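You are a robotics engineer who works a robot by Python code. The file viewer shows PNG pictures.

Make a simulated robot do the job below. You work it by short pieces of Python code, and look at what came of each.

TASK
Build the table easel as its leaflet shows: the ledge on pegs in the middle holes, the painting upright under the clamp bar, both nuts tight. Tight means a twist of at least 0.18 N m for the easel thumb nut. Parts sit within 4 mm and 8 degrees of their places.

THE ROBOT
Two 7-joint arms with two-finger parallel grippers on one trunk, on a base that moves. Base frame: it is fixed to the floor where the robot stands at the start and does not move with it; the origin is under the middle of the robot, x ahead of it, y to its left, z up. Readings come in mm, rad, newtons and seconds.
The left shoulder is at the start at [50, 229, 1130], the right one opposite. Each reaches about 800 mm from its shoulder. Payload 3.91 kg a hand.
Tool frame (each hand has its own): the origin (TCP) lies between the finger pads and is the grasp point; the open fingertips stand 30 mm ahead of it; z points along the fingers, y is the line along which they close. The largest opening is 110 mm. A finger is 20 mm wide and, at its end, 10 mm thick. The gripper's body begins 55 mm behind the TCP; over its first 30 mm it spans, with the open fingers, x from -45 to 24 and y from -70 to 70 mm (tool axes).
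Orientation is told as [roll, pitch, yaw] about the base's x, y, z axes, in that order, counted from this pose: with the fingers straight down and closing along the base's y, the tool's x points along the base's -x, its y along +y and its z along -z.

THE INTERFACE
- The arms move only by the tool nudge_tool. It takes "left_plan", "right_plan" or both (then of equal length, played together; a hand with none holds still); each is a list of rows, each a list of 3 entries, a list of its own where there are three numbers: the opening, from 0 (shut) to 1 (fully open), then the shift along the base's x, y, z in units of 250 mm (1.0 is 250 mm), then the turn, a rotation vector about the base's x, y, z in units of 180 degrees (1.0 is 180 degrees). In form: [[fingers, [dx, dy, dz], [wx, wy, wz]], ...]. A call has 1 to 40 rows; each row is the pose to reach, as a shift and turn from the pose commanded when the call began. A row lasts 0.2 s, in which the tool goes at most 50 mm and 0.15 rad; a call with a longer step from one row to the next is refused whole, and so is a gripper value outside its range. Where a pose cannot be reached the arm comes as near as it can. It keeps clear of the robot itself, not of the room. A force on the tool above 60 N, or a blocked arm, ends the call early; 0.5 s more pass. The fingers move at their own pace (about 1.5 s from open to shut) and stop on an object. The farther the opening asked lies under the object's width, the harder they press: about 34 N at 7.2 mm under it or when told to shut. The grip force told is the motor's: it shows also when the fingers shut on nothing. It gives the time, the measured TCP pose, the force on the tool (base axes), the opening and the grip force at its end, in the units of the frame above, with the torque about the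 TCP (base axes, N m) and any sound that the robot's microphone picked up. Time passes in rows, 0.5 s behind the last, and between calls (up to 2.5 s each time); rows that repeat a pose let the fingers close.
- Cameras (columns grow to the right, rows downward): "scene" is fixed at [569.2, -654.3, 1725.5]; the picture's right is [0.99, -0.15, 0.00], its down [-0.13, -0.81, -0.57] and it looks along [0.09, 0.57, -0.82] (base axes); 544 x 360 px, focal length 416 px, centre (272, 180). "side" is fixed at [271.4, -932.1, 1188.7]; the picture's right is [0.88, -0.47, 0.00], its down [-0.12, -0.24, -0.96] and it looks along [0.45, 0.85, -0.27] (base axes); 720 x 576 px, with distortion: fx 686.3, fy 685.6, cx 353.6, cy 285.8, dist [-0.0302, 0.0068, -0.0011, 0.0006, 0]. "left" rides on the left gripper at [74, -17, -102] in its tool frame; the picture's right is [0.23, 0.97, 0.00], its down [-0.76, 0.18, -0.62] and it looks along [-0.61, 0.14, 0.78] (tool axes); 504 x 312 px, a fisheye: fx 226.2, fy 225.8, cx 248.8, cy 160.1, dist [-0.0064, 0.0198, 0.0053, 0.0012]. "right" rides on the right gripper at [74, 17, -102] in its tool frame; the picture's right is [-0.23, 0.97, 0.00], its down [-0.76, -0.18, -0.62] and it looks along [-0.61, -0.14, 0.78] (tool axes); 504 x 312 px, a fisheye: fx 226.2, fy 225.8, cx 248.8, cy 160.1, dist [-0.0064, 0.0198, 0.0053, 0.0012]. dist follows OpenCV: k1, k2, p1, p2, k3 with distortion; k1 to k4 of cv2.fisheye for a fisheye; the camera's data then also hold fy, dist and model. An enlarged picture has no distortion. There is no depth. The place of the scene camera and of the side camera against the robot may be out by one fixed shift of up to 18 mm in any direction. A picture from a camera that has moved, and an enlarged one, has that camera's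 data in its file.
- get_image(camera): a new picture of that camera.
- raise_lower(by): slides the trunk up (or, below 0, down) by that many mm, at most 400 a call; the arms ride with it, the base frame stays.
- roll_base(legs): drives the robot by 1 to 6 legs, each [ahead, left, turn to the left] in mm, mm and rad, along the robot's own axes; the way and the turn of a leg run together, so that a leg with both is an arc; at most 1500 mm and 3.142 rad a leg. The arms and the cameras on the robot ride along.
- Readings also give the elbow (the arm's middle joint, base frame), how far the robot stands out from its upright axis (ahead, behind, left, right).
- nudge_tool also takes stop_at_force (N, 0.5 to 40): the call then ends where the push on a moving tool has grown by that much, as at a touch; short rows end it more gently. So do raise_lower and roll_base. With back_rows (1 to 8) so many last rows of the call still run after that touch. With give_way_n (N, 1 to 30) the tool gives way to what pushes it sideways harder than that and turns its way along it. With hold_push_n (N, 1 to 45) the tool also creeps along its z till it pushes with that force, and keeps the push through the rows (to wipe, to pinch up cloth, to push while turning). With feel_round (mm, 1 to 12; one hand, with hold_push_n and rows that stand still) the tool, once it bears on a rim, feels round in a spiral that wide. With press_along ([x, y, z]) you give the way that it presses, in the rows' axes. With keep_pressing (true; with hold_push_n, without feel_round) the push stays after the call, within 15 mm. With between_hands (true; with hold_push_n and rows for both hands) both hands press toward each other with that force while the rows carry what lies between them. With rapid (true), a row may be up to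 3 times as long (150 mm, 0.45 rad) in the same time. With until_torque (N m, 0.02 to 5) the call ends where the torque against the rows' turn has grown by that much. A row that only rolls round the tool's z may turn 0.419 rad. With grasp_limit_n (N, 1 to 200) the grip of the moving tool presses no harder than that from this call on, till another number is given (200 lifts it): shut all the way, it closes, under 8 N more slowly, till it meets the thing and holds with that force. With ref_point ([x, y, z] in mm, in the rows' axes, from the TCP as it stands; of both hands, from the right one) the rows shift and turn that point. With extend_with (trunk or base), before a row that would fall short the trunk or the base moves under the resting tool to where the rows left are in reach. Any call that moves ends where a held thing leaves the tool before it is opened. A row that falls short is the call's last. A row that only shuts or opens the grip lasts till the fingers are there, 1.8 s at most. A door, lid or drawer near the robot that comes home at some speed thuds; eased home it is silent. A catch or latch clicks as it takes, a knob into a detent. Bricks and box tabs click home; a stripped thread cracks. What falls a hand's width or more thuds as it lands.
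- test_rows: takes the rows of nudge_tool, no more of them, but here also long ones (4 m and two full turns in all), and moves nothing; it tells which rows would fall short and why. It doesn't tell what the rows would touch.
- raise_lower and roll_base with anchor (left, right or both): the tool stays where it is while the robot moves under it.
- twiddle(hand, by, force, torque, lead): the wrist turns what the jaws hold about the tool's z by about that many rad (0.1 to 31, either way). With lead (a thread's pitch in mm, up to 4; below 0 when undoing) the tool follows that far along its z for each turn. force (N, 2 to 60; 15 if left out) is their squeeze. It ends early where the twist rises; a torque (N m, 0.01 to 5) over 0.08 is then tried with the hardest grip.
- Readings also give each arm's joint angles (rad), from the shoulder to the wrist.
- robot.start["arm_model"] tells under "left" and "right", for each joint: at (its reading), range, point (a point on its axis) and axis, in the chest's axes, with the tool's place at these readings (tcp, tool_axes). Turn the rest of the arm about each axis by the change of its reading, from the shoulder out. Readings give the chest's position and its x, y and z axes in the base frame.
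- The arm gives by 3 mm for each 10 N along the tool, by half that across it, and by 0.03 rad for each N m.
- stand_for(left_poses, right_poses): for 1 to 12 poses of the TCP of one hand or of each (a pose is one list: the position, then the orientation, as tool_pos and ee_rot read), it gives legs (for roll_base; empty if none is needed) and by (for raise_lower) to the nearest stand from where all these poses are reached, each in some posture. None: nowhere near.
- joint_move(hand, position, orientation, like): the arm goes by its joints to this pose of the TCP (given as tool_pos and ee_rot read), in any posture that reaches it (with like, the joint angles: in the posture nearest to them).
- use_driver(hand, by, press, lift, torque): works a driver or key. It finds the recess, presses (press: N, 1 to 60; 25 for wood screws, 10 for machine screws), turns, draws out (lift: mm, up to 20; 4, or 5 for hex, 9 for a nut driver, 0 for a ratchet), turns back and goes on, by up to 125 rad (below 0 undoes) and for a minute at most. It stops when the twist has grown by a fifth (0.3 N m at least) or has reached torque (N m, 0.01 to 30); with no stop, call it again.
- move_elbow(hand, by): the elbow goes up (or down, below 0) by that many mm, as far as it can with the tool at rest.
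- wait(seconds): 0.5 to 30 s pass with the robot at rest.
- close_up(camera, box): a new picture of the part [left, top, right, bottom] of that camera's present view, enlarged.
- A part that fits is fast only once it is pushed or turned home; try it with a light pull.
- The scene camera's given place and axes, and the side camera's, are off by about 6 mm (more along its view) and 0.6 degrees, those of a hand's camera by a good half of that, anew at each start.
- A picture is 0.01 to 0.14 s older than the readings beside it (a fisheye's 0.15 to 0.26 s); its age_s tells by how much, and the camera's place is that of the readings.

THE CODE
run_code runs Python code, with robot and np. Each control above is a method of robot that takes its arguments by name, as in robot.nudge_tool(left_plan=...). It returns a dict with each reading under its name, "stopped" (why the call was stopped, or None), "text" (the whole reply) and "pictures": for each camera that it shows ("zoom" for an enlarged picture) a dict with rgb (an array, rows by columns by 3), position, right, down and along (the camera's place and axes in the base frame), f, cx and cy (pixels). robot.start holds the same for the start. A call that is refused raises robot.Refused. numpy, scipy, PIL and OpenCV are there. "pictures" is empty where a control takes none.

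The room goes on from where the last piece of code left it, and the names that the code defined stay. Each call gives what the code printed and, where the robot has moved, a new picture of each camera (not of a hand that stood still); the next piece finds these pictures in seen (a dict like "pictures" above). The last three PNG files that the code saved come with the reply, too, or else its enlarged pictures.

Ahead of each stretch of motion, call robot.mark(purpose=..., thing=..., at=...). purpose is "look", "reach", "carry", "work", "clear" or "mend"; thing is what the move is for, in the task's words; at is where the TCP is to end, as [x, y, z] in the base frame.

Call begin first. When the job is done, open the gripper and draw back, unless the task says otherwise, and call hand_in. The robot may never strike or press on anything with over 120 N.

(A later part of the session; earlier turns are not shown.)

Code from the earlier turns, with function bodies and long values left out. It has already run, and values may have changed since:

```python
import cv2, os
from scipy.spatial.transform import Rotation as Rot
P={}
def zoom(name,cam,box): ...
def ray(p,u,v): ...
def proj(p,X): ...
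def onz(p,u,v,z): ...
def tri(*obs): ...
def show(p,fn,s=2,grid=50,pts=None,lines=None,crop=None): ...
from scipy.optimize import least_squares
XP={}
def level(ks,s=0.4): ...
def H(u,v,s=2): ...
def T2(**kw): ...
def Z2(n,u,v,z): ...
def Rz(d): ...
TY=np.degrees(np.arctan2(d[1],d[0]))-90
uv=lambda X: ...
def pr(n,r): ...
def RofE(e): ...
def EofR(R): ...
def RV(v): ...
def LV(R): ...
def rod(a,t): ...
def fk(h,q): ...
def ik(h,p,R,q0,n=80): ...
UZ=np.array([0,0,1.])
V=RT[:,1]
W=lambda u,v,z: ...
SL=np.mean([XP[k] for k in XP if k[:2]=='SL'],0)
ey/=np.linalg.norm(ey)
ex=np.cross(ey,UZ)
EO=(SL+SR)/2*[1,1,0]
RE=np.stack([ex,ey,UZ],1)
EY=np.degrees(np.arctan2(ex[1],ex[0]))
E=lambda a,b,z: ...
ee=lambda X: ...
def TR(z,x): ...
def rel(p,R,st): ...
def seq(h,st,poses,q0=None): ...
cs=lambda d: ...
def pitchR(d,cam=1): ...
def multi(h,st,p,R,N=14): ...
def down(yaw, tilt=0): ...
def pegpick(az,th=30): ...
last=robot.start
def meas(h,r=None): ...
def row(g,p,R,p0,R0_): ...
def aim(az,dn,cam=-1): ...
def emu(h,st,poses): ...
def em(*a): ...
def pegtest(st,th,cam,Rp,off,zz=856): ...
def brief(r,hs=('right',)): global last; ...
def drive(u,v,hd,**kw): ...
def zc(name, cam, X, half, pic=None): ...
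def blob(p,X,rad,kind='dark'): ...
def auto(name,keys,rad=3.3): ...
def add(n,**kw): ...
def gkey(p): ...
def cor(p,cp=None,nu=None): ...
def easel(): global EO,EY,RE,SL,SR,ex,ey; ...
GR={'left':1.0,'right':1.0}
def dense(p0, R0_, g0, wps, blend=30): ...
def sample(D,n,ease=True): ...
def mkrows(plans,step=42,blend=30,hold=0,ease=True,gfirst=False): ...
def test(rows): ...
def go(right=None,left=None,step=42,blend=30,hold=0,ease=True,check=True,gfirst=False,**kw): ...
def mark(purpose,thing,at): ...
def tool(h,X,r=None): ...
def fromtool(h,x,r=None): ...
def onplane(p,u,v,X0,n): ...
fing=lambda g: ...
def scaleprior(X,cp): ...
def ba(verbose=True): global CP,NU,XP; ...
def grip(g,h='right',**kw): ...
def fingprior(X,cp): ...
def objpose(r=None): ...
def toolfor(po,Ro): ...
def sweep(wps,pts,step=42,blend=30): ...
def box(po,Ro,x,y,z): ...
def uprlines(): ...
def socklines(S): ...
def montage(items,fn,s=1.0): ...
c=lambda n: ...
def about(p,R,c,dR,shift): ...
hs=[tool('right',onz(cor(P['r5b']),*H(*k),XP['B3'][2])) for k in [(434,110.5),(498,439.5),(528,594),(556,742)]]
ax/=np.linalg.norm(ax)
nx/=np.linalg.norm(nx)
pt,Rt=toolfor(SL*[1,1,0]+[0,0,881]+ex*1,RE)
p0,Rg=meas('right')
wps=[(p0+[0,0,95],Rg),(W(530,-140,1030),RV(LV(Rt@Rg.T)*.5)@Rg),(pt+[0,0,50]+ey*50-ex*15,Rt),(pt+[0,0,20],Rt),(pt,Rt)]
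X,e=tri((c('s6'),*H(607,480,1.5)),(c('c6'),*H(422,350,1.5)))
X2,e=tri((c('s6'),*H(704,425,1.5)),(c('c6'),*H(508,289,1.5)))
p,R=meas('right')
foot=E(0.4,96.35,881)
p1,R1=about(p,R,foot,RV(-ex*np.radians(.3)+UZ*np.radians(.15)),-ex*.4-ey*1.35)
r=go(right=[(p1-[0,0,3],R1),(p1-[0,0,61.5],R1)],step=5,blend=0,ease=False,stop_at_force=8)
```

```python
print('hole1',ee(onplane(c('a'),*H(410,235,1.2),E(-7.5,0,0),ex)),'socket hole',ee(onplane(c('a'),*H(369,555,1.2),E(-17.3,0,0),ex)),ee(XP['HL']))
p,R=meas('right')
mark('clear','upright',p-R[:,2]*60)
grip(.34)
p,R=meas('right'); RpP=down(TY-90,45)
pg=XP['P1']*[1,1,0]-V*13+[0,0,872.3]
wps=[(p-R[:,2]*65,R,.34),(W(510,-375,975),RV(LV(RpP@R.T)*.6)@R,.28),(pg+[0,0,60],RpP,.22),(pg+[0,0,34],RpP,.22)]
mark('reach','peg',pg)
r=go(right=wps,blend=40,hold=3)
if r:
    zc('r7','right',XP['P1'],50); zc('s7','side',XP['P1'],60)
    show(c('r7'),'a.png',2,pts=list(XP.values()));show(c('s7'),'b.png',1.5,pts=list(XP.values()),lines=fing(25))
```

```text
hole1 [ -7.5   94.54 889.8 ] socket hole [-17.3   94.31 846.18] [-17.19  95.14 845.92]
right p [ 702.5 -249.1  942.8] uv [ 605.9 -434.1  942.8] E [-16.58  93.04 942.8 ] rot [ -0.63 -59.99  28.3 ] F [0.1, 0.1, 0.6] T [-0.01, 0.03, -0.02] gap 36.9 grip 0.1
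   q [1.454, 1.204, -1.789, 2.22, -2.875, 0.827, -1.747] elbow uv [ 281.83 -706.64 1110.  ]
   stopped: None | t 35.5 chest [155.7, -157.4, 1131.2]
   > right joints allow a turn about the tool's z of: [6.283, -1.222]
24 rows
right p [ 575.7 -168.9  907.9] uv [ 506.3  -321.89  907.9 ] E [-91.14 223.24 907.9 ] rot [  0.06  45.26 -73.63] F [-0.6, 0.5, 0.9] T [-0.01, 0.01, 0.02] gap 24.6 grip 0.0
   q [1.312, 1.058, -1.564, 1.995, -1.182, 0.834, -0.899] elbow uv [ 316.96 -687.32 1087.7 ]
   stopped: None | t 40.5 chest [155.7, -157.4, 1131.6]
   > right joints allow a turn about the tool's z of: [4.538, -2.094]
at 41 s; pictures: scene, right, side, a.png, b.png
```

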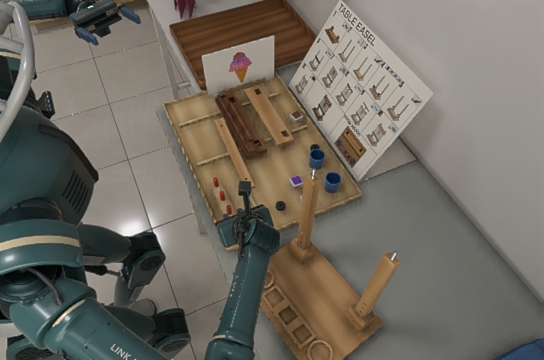

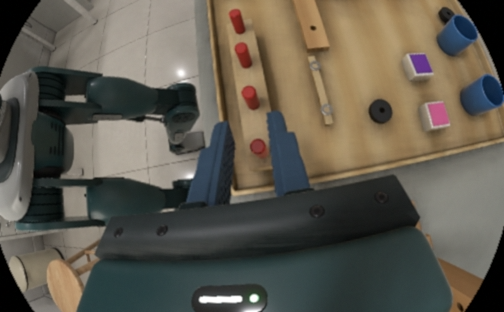

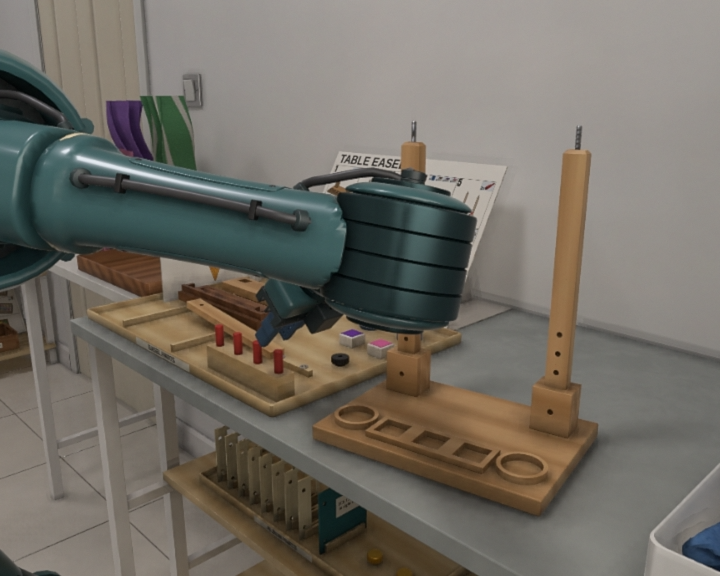

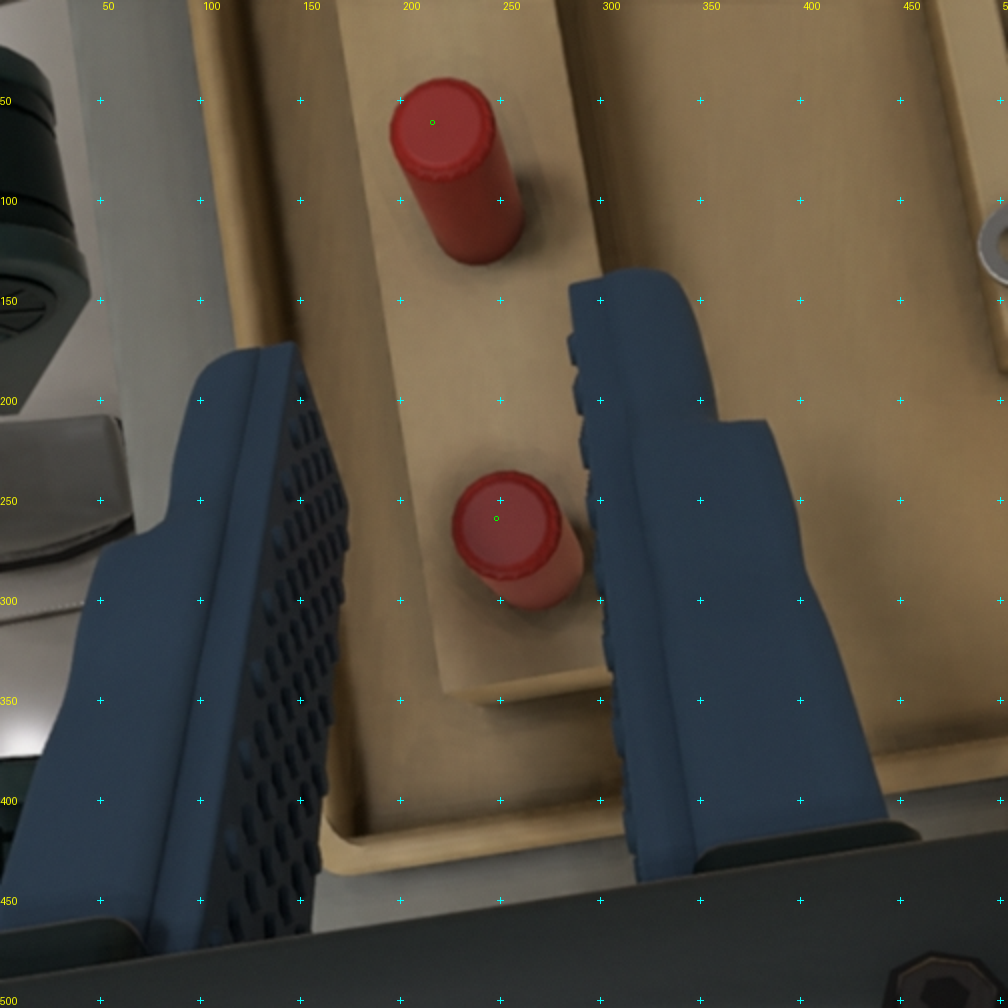

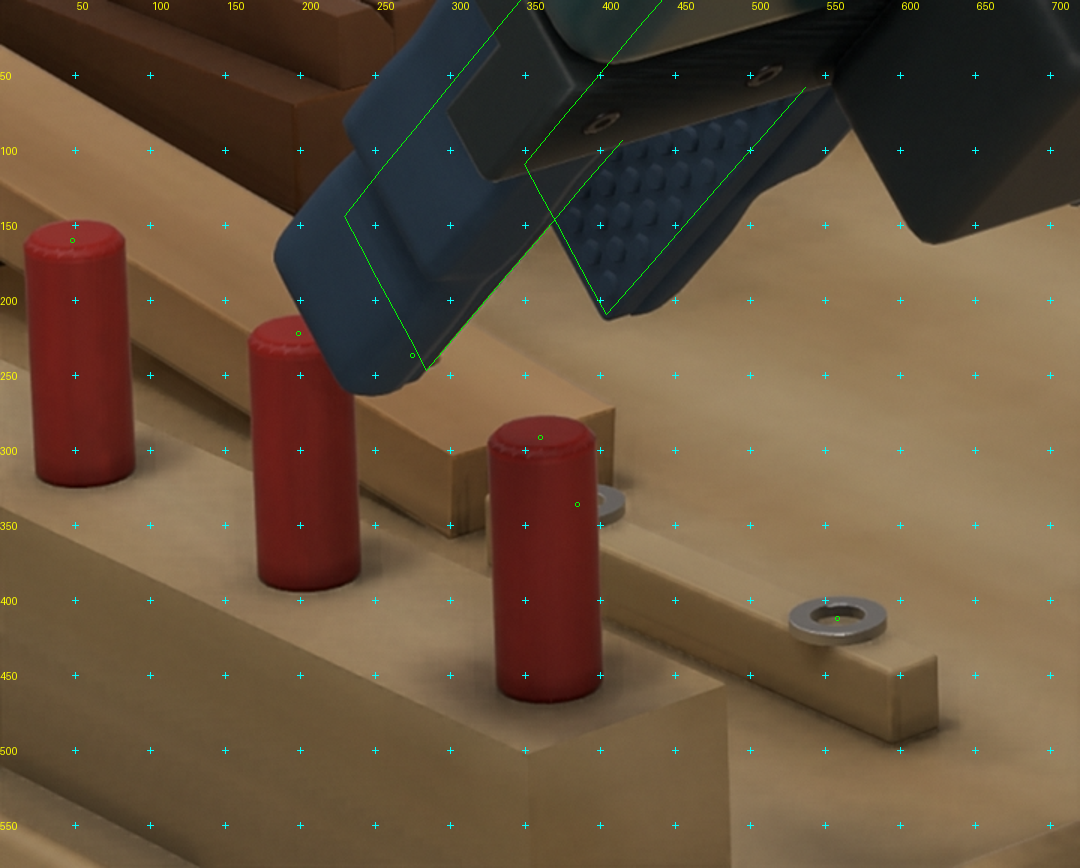

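```python
x1=onz(c('r7'),*H(506,524),869); x2=onz(c('r7'),*H(443,126),869); print(uv(x1),uv(x2),uv(XP['P1']),uv(XP['P2']))
pg=x1*[1,1,0]-V*13+[0,0,872.3]
go(right=[(pg+[0,0,20],RpP),(pg,RpP)],step=12,blend=6)
grip(0)
p,R=meas('right')
# peg frame: origin at the head's shoulder, x along the shaft
Hp=R.T@(x1*[1,1,0]+[0,0,840.3]-p); Hp[1]=0
HR_=R.T@np.stack([-UZ,np.cross(V*-1,-UZ),-V],1); print(Hp,HR_)
mark('carry','peg',E(-50,-95,859))
go(right=[(p+[0,0,45],R)],step=12,hold=2)
def peglines():
    po,Ro=objpose(); return [[po+Ro@[-29,0,0],po+Ro@[30,0,0]],[po+Ro@[0,-6,0],po+Ro@[0,6,0]],[po+Ro@[0,0,-6],po+Ro@[0,0,6]]]
po,Ro=objpose()
zc('r8','right',po,35); zc('s8','side',po,50)
show(c('r8'),'a.png',1.5,lines=peglines());show(c('s8'),'b.png',1.5,lines=peglines())
```

```text
[ 508.77 -310.07  869.  ] [ 509.07 -265.02  869.  ] [ 507.8  -309.18  868.51] [ 507.93 -264.17  868.61]
5 rows
right p [ 580.3 -168.7  871. ] uv [ 510.78 -322.98  871.  ] E [-86.98 221.26 871.  ] rot [  0.29  45.44 -74.14] F [-0.2, -1.2, 0.1] T [0.01, 0.01, 0.02] gap 24.6 grip 0.1
   q [1.237, 1.033, -1.583, 1.943, -1.206, 0.778, -0.96] elbow uv [ 318.35 -679.29 1074.  ]
   stopped: None | t 41.8 chest [155.7, -157.4, 1131.6]
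   > right joints allow a turn about the tool's z of: [4.712, -2.094]
right p [ 578.5 -169.   870. ] uv [ 508.97 -322.76  870.  ] E [-88.71 221.84 870.  ] rot [  0.    45.32 -74.03] F [-1.8, -0.1, -0.6] T [0.0, 0.08, 0.04] gap 10.2 grip 34.0
   q [1.236, 1.033, -1.583, 1.943, -1.206, 0.78, -0.96] elbow uv [ 321.34 -680.47 1073.3 ]
   stopped: None | t 42.6 chest [155.6, -157.4, 1131.6]
   > right joints allow a turn about the tool's z of: [4.712, -2.094]
[-12.19   0.    29.91] [[-0.71  0.   -0.7 ]
 [ 0.    1.    0.  ]
 [ 0.7   0.   -0.71]]
8 rows
right p [ 580.8 -169.4  915.4] uv [ 511.06 -323.79  915.4 ] E [-86.86 220.41 915.4 ] rot [  0.11  45.26 -74.03] F [-0.4, 0.9, -0.2] T [-0.02, 0.02, 0.01] gap 10.2 grip 33.9
   q [1.344, 1.061, -1.573, 1.993, -1.164, 0.84, -0.892] elbow uv [ 316.97 -685.14 1091.  ]
   stopped: None | t 44.3 chest [155.7, -157.4, 1131.0]
   > right joints allow a turn about the tool's z of: [4.538, -2.094]
at 44 s; pictures: scene, right, side, a.png, b.png
```

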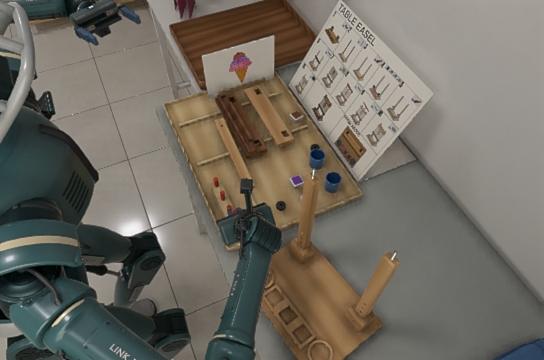

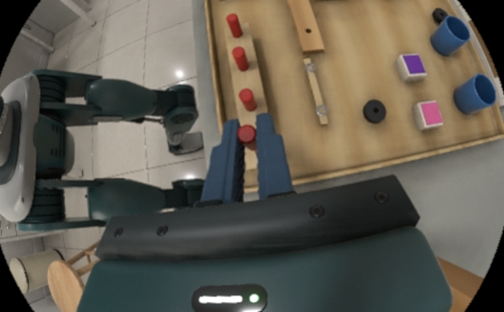

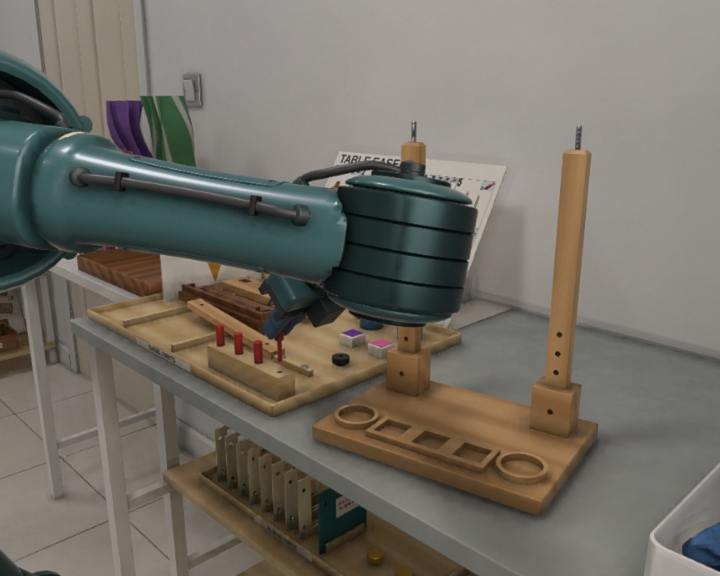

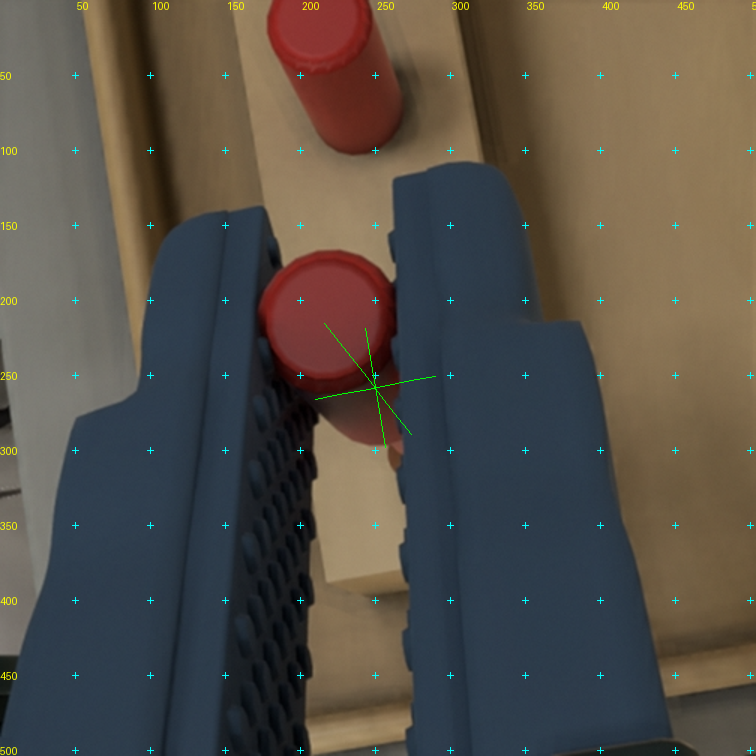

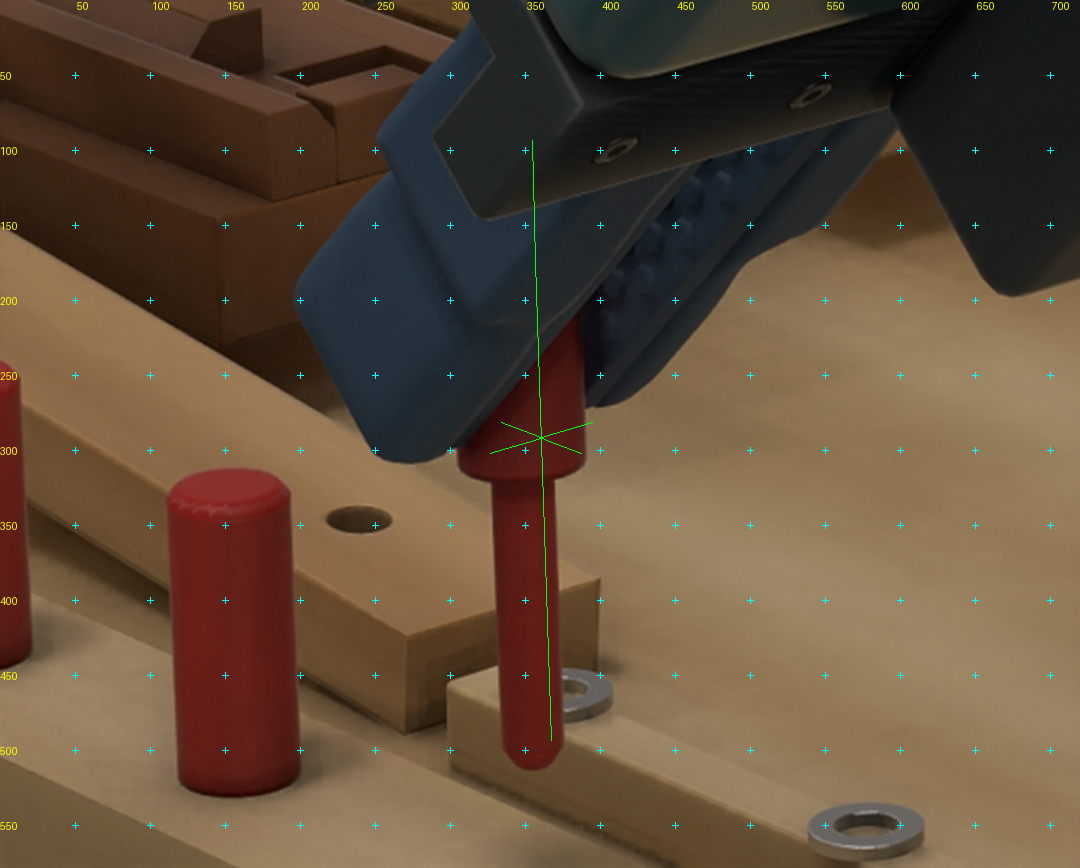

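```python
show(c('s8'),'b.png',1.5,lines=peglines()+fing(11.5),pts=list(XP.values()))
zc('l8','left',po,30); show(c('l8'),'c.png',1.5,lines=peglines()+fing(11.5),pts=list(XP.values()))
zc('r8w','right',XP['P2']*.5+XP['W2']*.5,75); show(c('r8w'),'a.png',2,pts=list(XP.values()))
q=np.array(last['right_joint angles']); x,Rx,_,_=fk('right',q); A=np.array(last['chest axes']).T
print(uv(np.array(last['chest position'])+A@x),np.degrees(EofR(A@Rx)))
```

```text
[ 509.97 -322.    914.91] [  0.16  45.3  -74.09]
at 44 s; pictures: b.png, c.png, a.png
```

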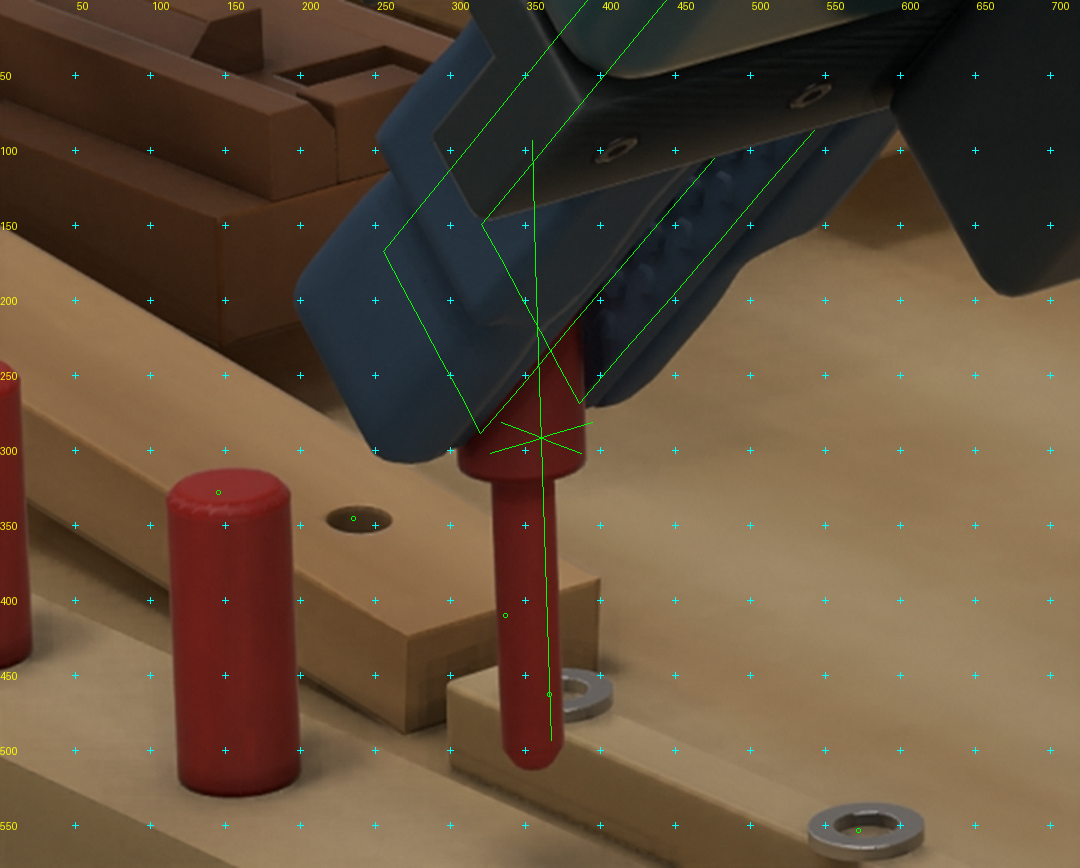

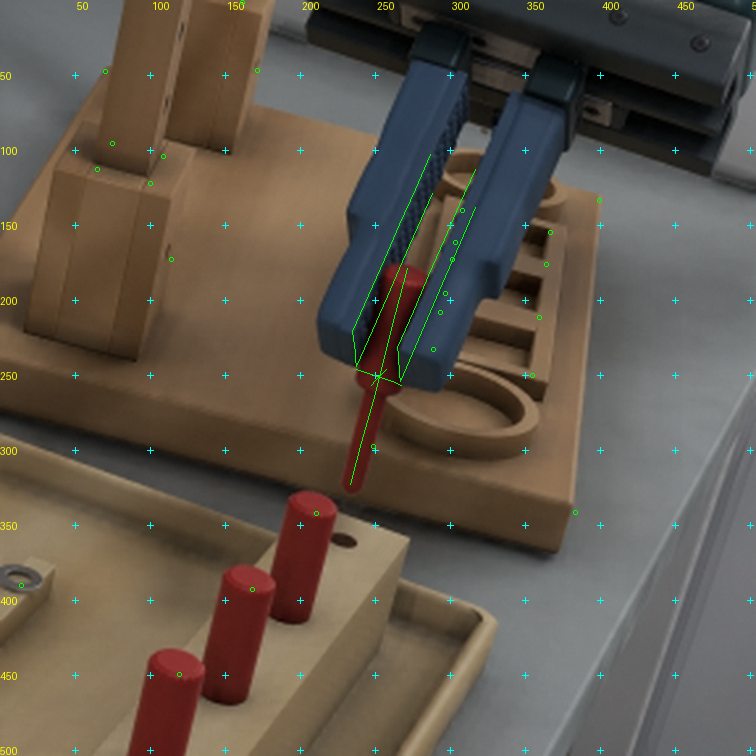

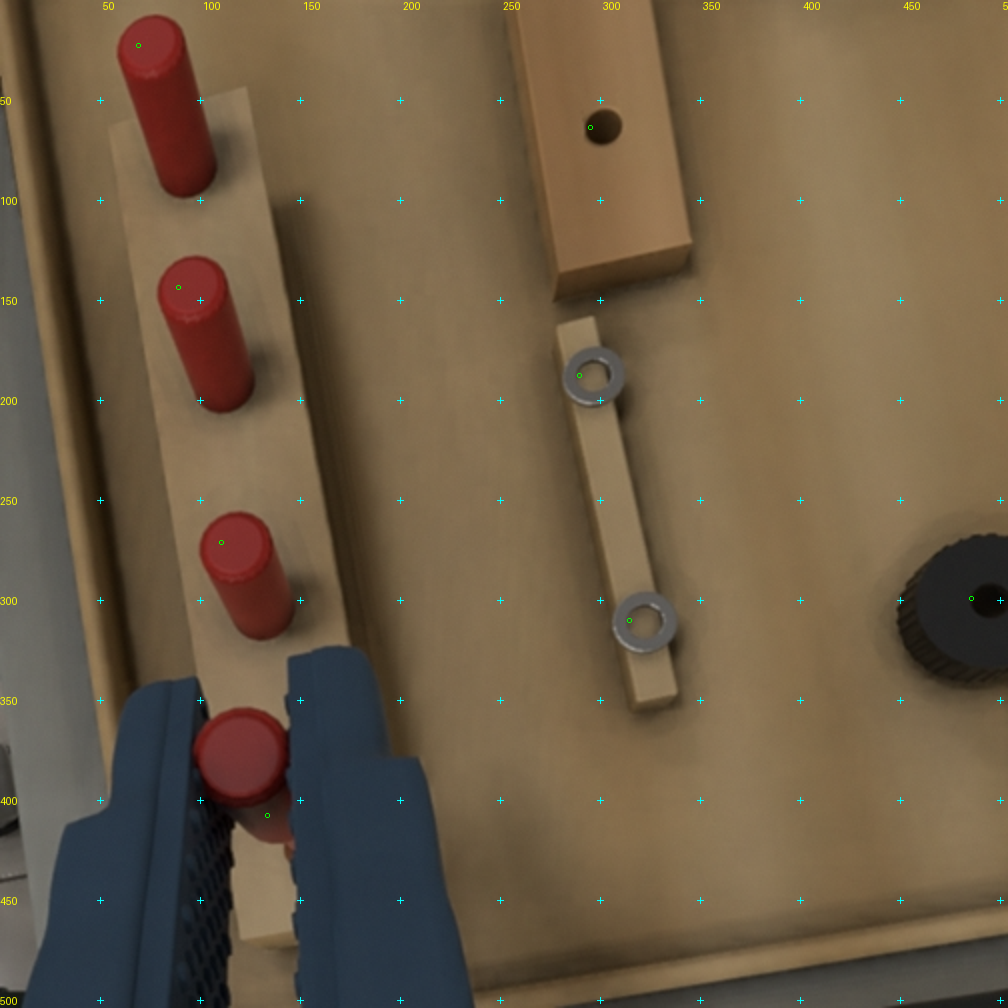

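```python
A=np.array(last['chest axes']).T
L=[([469.7,193.2,903.9],[1.595,-0.258,-1.805,1.211,-1.379,0.838,-0.157],[155.4,-158.2,1128.8]),
([470.3,189.6,843.2],[1.482,-0.272,-1.885,1.166,-1.436,0.756,-0.183],[155.3,-158.2,1128.8]),
([790,-415.9,1007.7],[2.121,1.491,-2.239,1.847,-1.838,0.415,-2.827],[156.7,-158.5,1130.0]),
([792.2,-415.8,948.5],[1.925,1.447,-2.243,1.812,-2.199,0.234,-2.491],[156.6,-158.5,1130.0]),
([791.2,-416.2,946.7],[1.932,1.445,-2.253,1.808,-2.168,0.236,-2.513],[156.6,-158.5,1130.0]),
([517.6,209.1,868.2],[1.428,-0.318,-1.723,0.913,-1.407,0.92,-0.421],[157.3,-157.8,1128.9]),
([518.7,208.4,843.5],[1.374,-0.323,-1.742,0.878,-1.421,0.878,-0.45],[157.3,-157.8,1128.9]),
([702.4,-247.2,1003.3],[1.915,1.196,-2.082,2.269,-2.651,0.827,-1.754],[156.2,-158.0,1131.5]),
([575.7,-168.9,907.9],[1.312,1.058,-1.564,1.995,-1.182,0.834,-0.899],[155.7,-157.4,1131.6]),
([580.3,-168.7,871.],[1.237,1.033,-1.583,1.943,-1.206,0.778,-0.96],[155.7,-157.4,1131.6]),
([578.5,-169,870.],[1.236,1.033,-1.583,1.943,-1.206,0.78,-0.96],[155.6,-157.4,1131.6]),
([580.8,-169.4,915.4],[1.344,1.061,-1.573,1.993,-1.164,0.84,-0.892],[155.7,-157.4,1131.0])]
for p_,q,ch in L:
    x=fk('right',np.array(q))[0]; f=np.array([156,-158,1130])+A@x; print(uv(p_),'fk',uv(f),'read-fk',uv(p_-f),'chest',uv(np.array(ch)-[156,-158,1130]))
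zoom('sb2','side',[300,320,620,576])['cam']='side'; show(c('sb2'),'a.png',2,pts=[XP[k] for k in XP if k[0] in 'bFHS'])
```

```text
[504.85  55.4  903.9 ] fk [505.07  55.96 905.5 ] read-fk [-0.22 -0.55 -1.6 ] chest [-0.63 -0.03 -1.2 ]
[504.43  51.78 843.2 ] fk [503.3   52.45 844.95] read-fk [ 1.13 -0.67 -1.75] chest [-0.73  0.   -1.2 ]
[ 643.72 -618.62 1007.7 ] fk [ 642.99 -618.4  1007.86] read-fk [ 0.73 -0.22 -0.16] chest [ 0.53 -0.67  0.  ]
[ 645.86 -619.14  948.5 ] fk [ 644.65 -617.65  948.49] read-fk [ 1.21 -1.49  0.01] chest [ 0.44 -0.65  0.  ]
[ 644.79 -619.25  946.7 ] fk [ 644.16 -618.43  946.43] read-fk [ 0.63 -0.82  0.27] chest [ 0.44 -0.65  0.  ]
[555.28  57.4  868.2 ] fk [554.8   57.47 870.05] read-fk [ 0.48 -0.07 -1.85] chest [ 1.3  -0.17 -1.1 ]
[556.14  56.42 843.5 ] fk [556.86  56.7  845.04] read-fk [-0.72 -0.28 -1.54] chest [ 1.3  -0.17 -1.1 ]
[ 606.33 -432.25 1003.3 ] fk [ 605.17 -431.63 1001.44] read-fk [ 1.16 -0.62  1.86] chest [ 0.19 -0.06  1.5 ]
[ 506.3  -321.89  907.9 ] fk [ 506.35 -321.32  905.19] read-fk [-0.05 -0.57  2.71] chest [-0.12  0.66  1.6 ]
[ 510.78 -322.98  871.  ] fk [ 509.91 -321.97  869.88] read-fk [ 0.86 -1.01  1.12] chest [-0.12  0.66  1.6 ]
[ 508.97 -322.76  870.  ] fk [ 509.34 -322.12  869.37] read-fk [-0.38 -0.65  0.63] chest [-0.22  0.69  1.6 ]
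[ 511.06 -323.79  915.4 ] fk [ 510.09 -322.66  913.91] read-fk [ 0.97 -1.13  1.49] chest [-0.12  0.66  1.  ]
at 44 s; pictures: a.png
```

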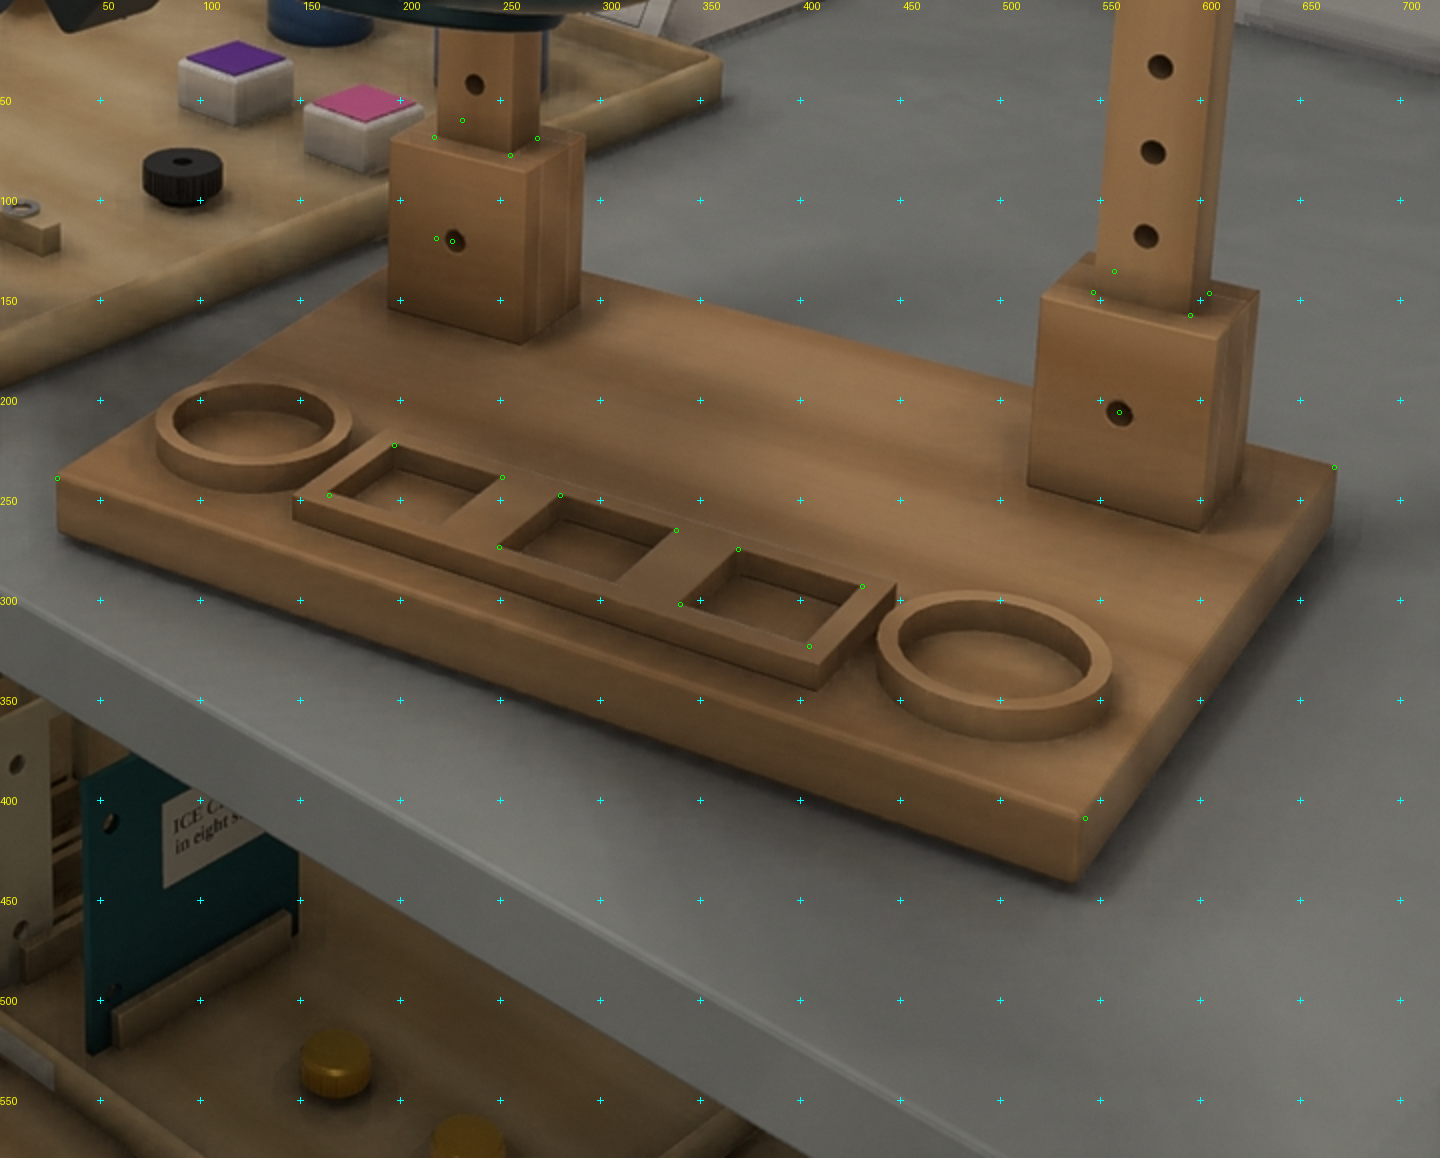

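```python
BF={k:ee(XP[k]) for k in XP if k[0] in 'bFHS' and k!='brown'}
EO0,RE0=EO.copy(),RE.copy()
TF=[BF[k] for k in BF if k[0] in 'bFH']+[np.array([a,b+s*95,z]) for s in(1,-1) for a,b,z in [(-17.4,22,871.4),(-17.4,-22,871.4),(17.4,-22,871.4),(-17.4,22,818),(-17.4,-22,818)]]+[np.array([-149,b,z]) for b in(134,-134) for z in(801,)]+[np.array([-115+25*cs(a)[0],s*97+25*cs(a)[1],826]) for s in(1,-1) for a in(0,90,180,270)]
def match(im0,im1,u,v,u1,v1,w=11,sr=7):
    u,v,u1,v1=[int(round(x)) for x in(u,v,u1,v1)]; Hh,Ww=im0.shape[:2]; m=w+sr
    if not(w<=u<Ww-w and w<=v<Hh-w and m<=u1<Ww-m and m<=v1<Hh-m): return None
    s=cv2.matchTemplate(im1[v1-m:v1+m+1,u1-m:u1+m+1],im0[v-w:v+w+1,u-w:u+w+1],cv2.TM_CCOEFF_NORMED)
    j,i=np.unravel_index(s.argmax(),s.shape)
    if s.max()<.85 or not(0<i<2*sr and 0<j<2*sr): return None
    f=lambda a,b,c_:.5*(a-c_)/(a-2*b+c_)
    return u1-u+i-sr+f(s[j,i-1],s[j,i],s[j,i+1]),v1-v+j-sr+f(s[j-1,i],s[j,i],s[j+1,i]),s.max()
def track(sr=7):
    global EO,RE,ex,ey,EY
    obs=[]
    for n,cam,bx in [('sb','side',[300,320,620,576]),('cb','scene',[220,225,400,360])]:
        z=zoom(n+'_n',cam,bx); z['cam']=cam; q=cor(P[n])
        g=lambda p:cv2.cvtColor(np.array(p['rgb'],np.uint8),cv2.COLOR_RGB2GRAY).astype(np.float32)
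        i0,i1=g(P[n]),g(z)
        for f in TF:
            u,v=proj(q,EO0+RE0@f)[0]; u1,v1=proj(q,EO+RE@f)[0]; m=match(i0,i1,u,v,u1,v1,sr=sr)
            if m: obs.append((q,f,np.array([u+m[0],v+m[1]])))
    def res(x): return np.concatenate([proj(q,np.array([x[0],x[1],0])+Rz(x[2])@f)[0]-t for q,f,t in obs])
    s=least_squares(res,[EO[0],EO[1],EY],loss='cauchy',f_scale=.4)
    old=EO.copy();oy=EY; EO=np.array([s.x[0],s.x[1],0]); EY=s.x[2]; RE=Rz(EY); ex,ey=RE[:,0],RE[:,1]
    print('base: n',len(obs),'med res',np.median(np.abs(s.fun)).round(2),'moved',RE.T@(EO-old),round(EY-oy,2),'total',RE0.T@(EO-EO0),'yaw',round(EY,2))
track()
CMD={h:meas(h) for h in('left','right')}
def best(h='right',r=None):
    r=r or last; x,Rx,_,_=fk(h,np.array(r[h+'_joint angles'])); A=np.array(r['chest axes']).T
    p,R=meas(h,r); f=np.array(r['chest position'])+A@x+(A@[.3,-.5,0] if h=='right' else 0)
    return (p+f)/2,RV(LV(A@Rx@R.T)/2)@R
CMD['right']=best()
def mkrows(plans,step=42,blend=30,hold=0,ease=True,gfirst=False):
    Ds={h:dense(*CMD[h],GR[h],w,blend) for h,w in plans.items()}
    L=max(sample(D,4)[1] for D in Ds.values()); n=max(1,int(np.ceil(L/step)))
    if ease and n>=3: n=int(np.ceil(L/step+1.4))
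    rows={}
    for h,D in Ds.items():
        S,_=sample(D,n,ease); p0,Rr=CMD[h]
        rows[h+'_plan']=[row(np.clip(D[-1,7] if gfirst else x[7],0,1),x[:3],Rot.from_quat(x[3:7]).as_matrix(),p0,Rr) for x in S]
        rows[h+'_plan']+= [rows[h+'_plan'][-1]]*hold
    return rows
def upd(h,r,lastrow,al=.3):
    p0,R0_=CMD[h]; p=p0+np.array(lastrow[1])*250; R=RV(np.array(lastrow[2])*np.pi)@R0_; pm,Rm=best(h,r)
    if r['stopped'] or np.linalg.norm(pm-p)>5: al=1
    elif np.linalg.norm(r[h+'_force'])>4: al=0
    CMD[h]=(p+al*(pm-p),RV(al*LV(Rm@R.T))@R); print('   meas-cmd (E axes)',RE.T@(pm-p),np.degrees(RE.T@LV(Rm@R.T)))
def go(right=None,left=None,step=42,blend=30,hold=0,ease=True,check=True,gfirst=False,**kw):
    plans={h:w for h,w in (('right',right),('left',left)) if w}
    rows=mkrows(plans,step,blend,hold,ease,gfirst); n=len(next(iter(rows.values())))
    assert n<=40,f'{n} rows'
    if check:
        t=test(rows)
        if not t.startswith('every row'): print('NOT MOVED:',t); return None
    r=robot.nudge_tool(**rows,**kw)
    print(n,'rows'); brief(r,tuple(plans))
    for h in plans: GR[h]=rows[h+'_plan'][-1][0]; upd(h,r,rows[h+'_plan'][-1])
    return r
def objpose(r=None):
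    p,R=best('right',r); return p+R@Hp,R@HR_
p,R=meas('right'); Hp=Hp+R.T@(V*.9-UZ*.8); Hp[1]=0
pt,Rt=toolfor(E(-17.3-28-5,-95,846),RE)
p0,Rg=CMD['right']
wps=[(p0+[0,0,12],Rg),(W(490,-440,945),RV(LV(Rt@Rg.T)*.6)@Rg),(pt-ex*50+[0,0,45],Rt),(pt-ex*15,Rt),(pt,Rt)]
sweep(wps,[(28,0,0)],blend=30)
print(test(mkrows(dict(right=wps))))
```

```text
base: n 56 med res 0.15 moved [ 0.5  -0.07  0.  ] -0.31 total [ 0.5  -0.07  0.  ] yaw 27.58
[ 508. -337.  929.] [array([ 513., -327.,  870.])]
[ 506. -352.  932.] [array([ 516., -347.,  873.])]
[ 503. -367.  934.] [array([ 519., -366.,  876.])]
[ 500. -382.  936.] [array([ 522., -384.,  880.])]
[ 498. -397.  938.] [array([ 526., -401.,  885.])]
[ 495. -412.  941.] [array([ 529., -417.,  891.])]
[ 492. -427.  943.] [array([ 532., -433.,  898.])]
[ 492. -448.  943.] [array([ 537., -453.,  903.])]
[ 500. -486.  936.] [array([ 548., -489.,  901.])]
[ 508. -525.  928.] [array([ 560., -525.,  898.])]
[ 516. -564.  920.] [array([ 571., -561.,  896.])]
[ 524. -603.  912.] [array([ 581., -596.,  894.])]
[ 541. -637.  893.] [array([ 599., -626.,  879.])]
[ 581. -631.  860.] [array([ 639., -619.,  846.])]
every row is in reach
at 44 s; pictures: scene, side, 255_zoom.png, 256_zoom.png
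```

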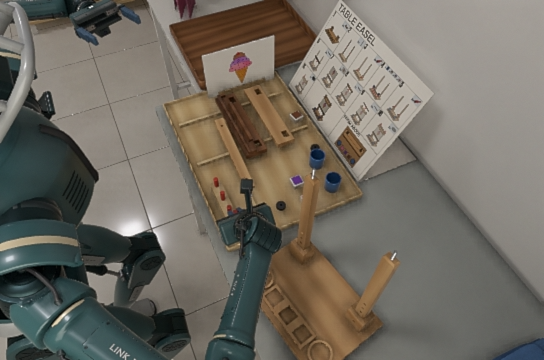

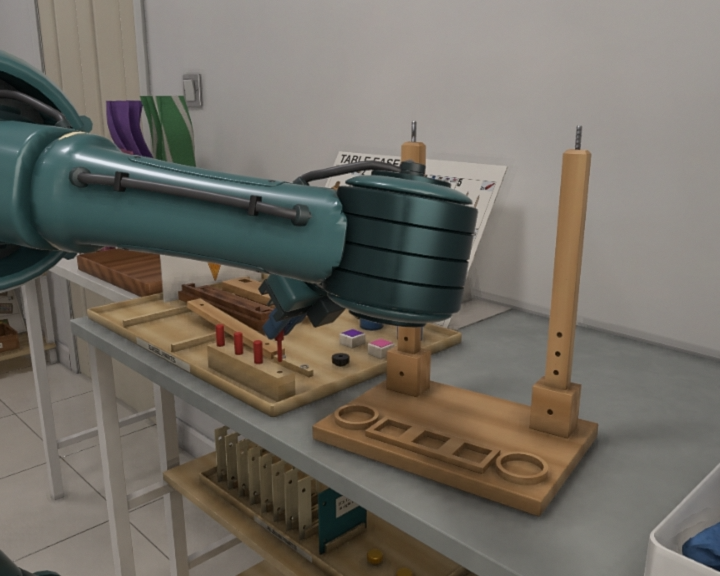

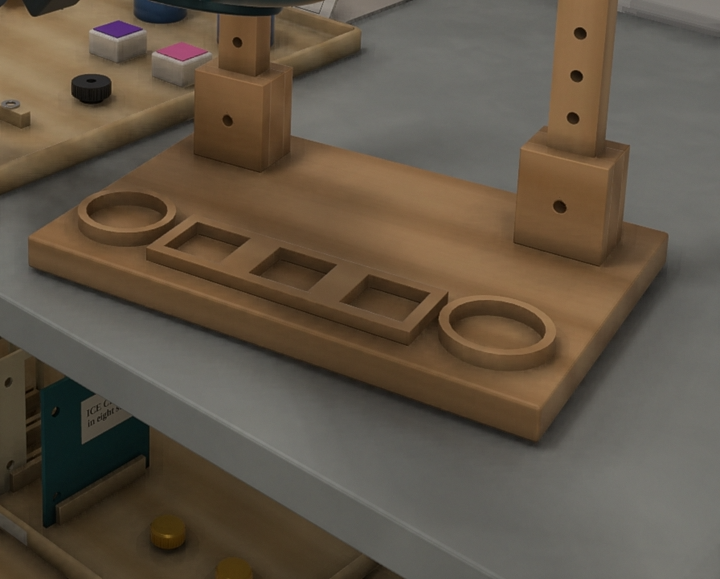

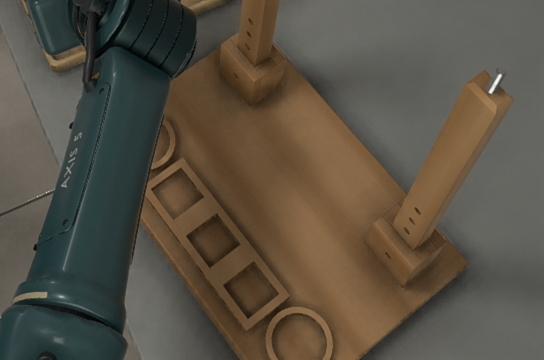

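```python
r=go(right=wps,step=38,hold=3)
po,Ro=objpose(); print(ee(po),np.degrees(LV(RE.T@Ro)))
hole=E(-17.3,-94.8,845.8)
zc('s9','side',hole-ex*10,40); zc('l9','left',hole-ex*10,30); zc('r9','right',hole,30); zc('c9','scene',hole-ex*10,50)
show(c('s9'),'a.png',1.5,lines=peglines(),pts=[hole])
montage([(P[n],dict(lines=peglines(),pts=[hole])) for n in['l9','r9','c9']],'b.png',1.2)
```

```text
25 rows
right p [ 734.7 -442.9  859.1] uv [ 583.1  -629.23  859.1 ] E [-78.76 -93.67 859.1 ] rot [  0.23 -44.81  27.33] F [0.8, 0.9, -1.2] T [0.02, -0.01, 0.03] gap 10.2 grip 34.2
   q [1.272, 1.52, -1.71, 1.854, -2.011, 0.396, -2.751] elbow uv [ 187.42 -734.45 1117.7 ]
   stopped: None | t 49.4 chest [156.2, -157.5, 1130.4]
   > right joints allow a turn about the tool's z of: [5.76, -0.175]
   meas-cmd (E axes) [ 1.32  2.08 -0.55] [ 0.04 -0.13 -0.09]
[-48.95 -92.96 845.52] [ 0.04 -0.13 -0.09]
at 49 s; pictures: scene, right, side, a.png, b.png
```

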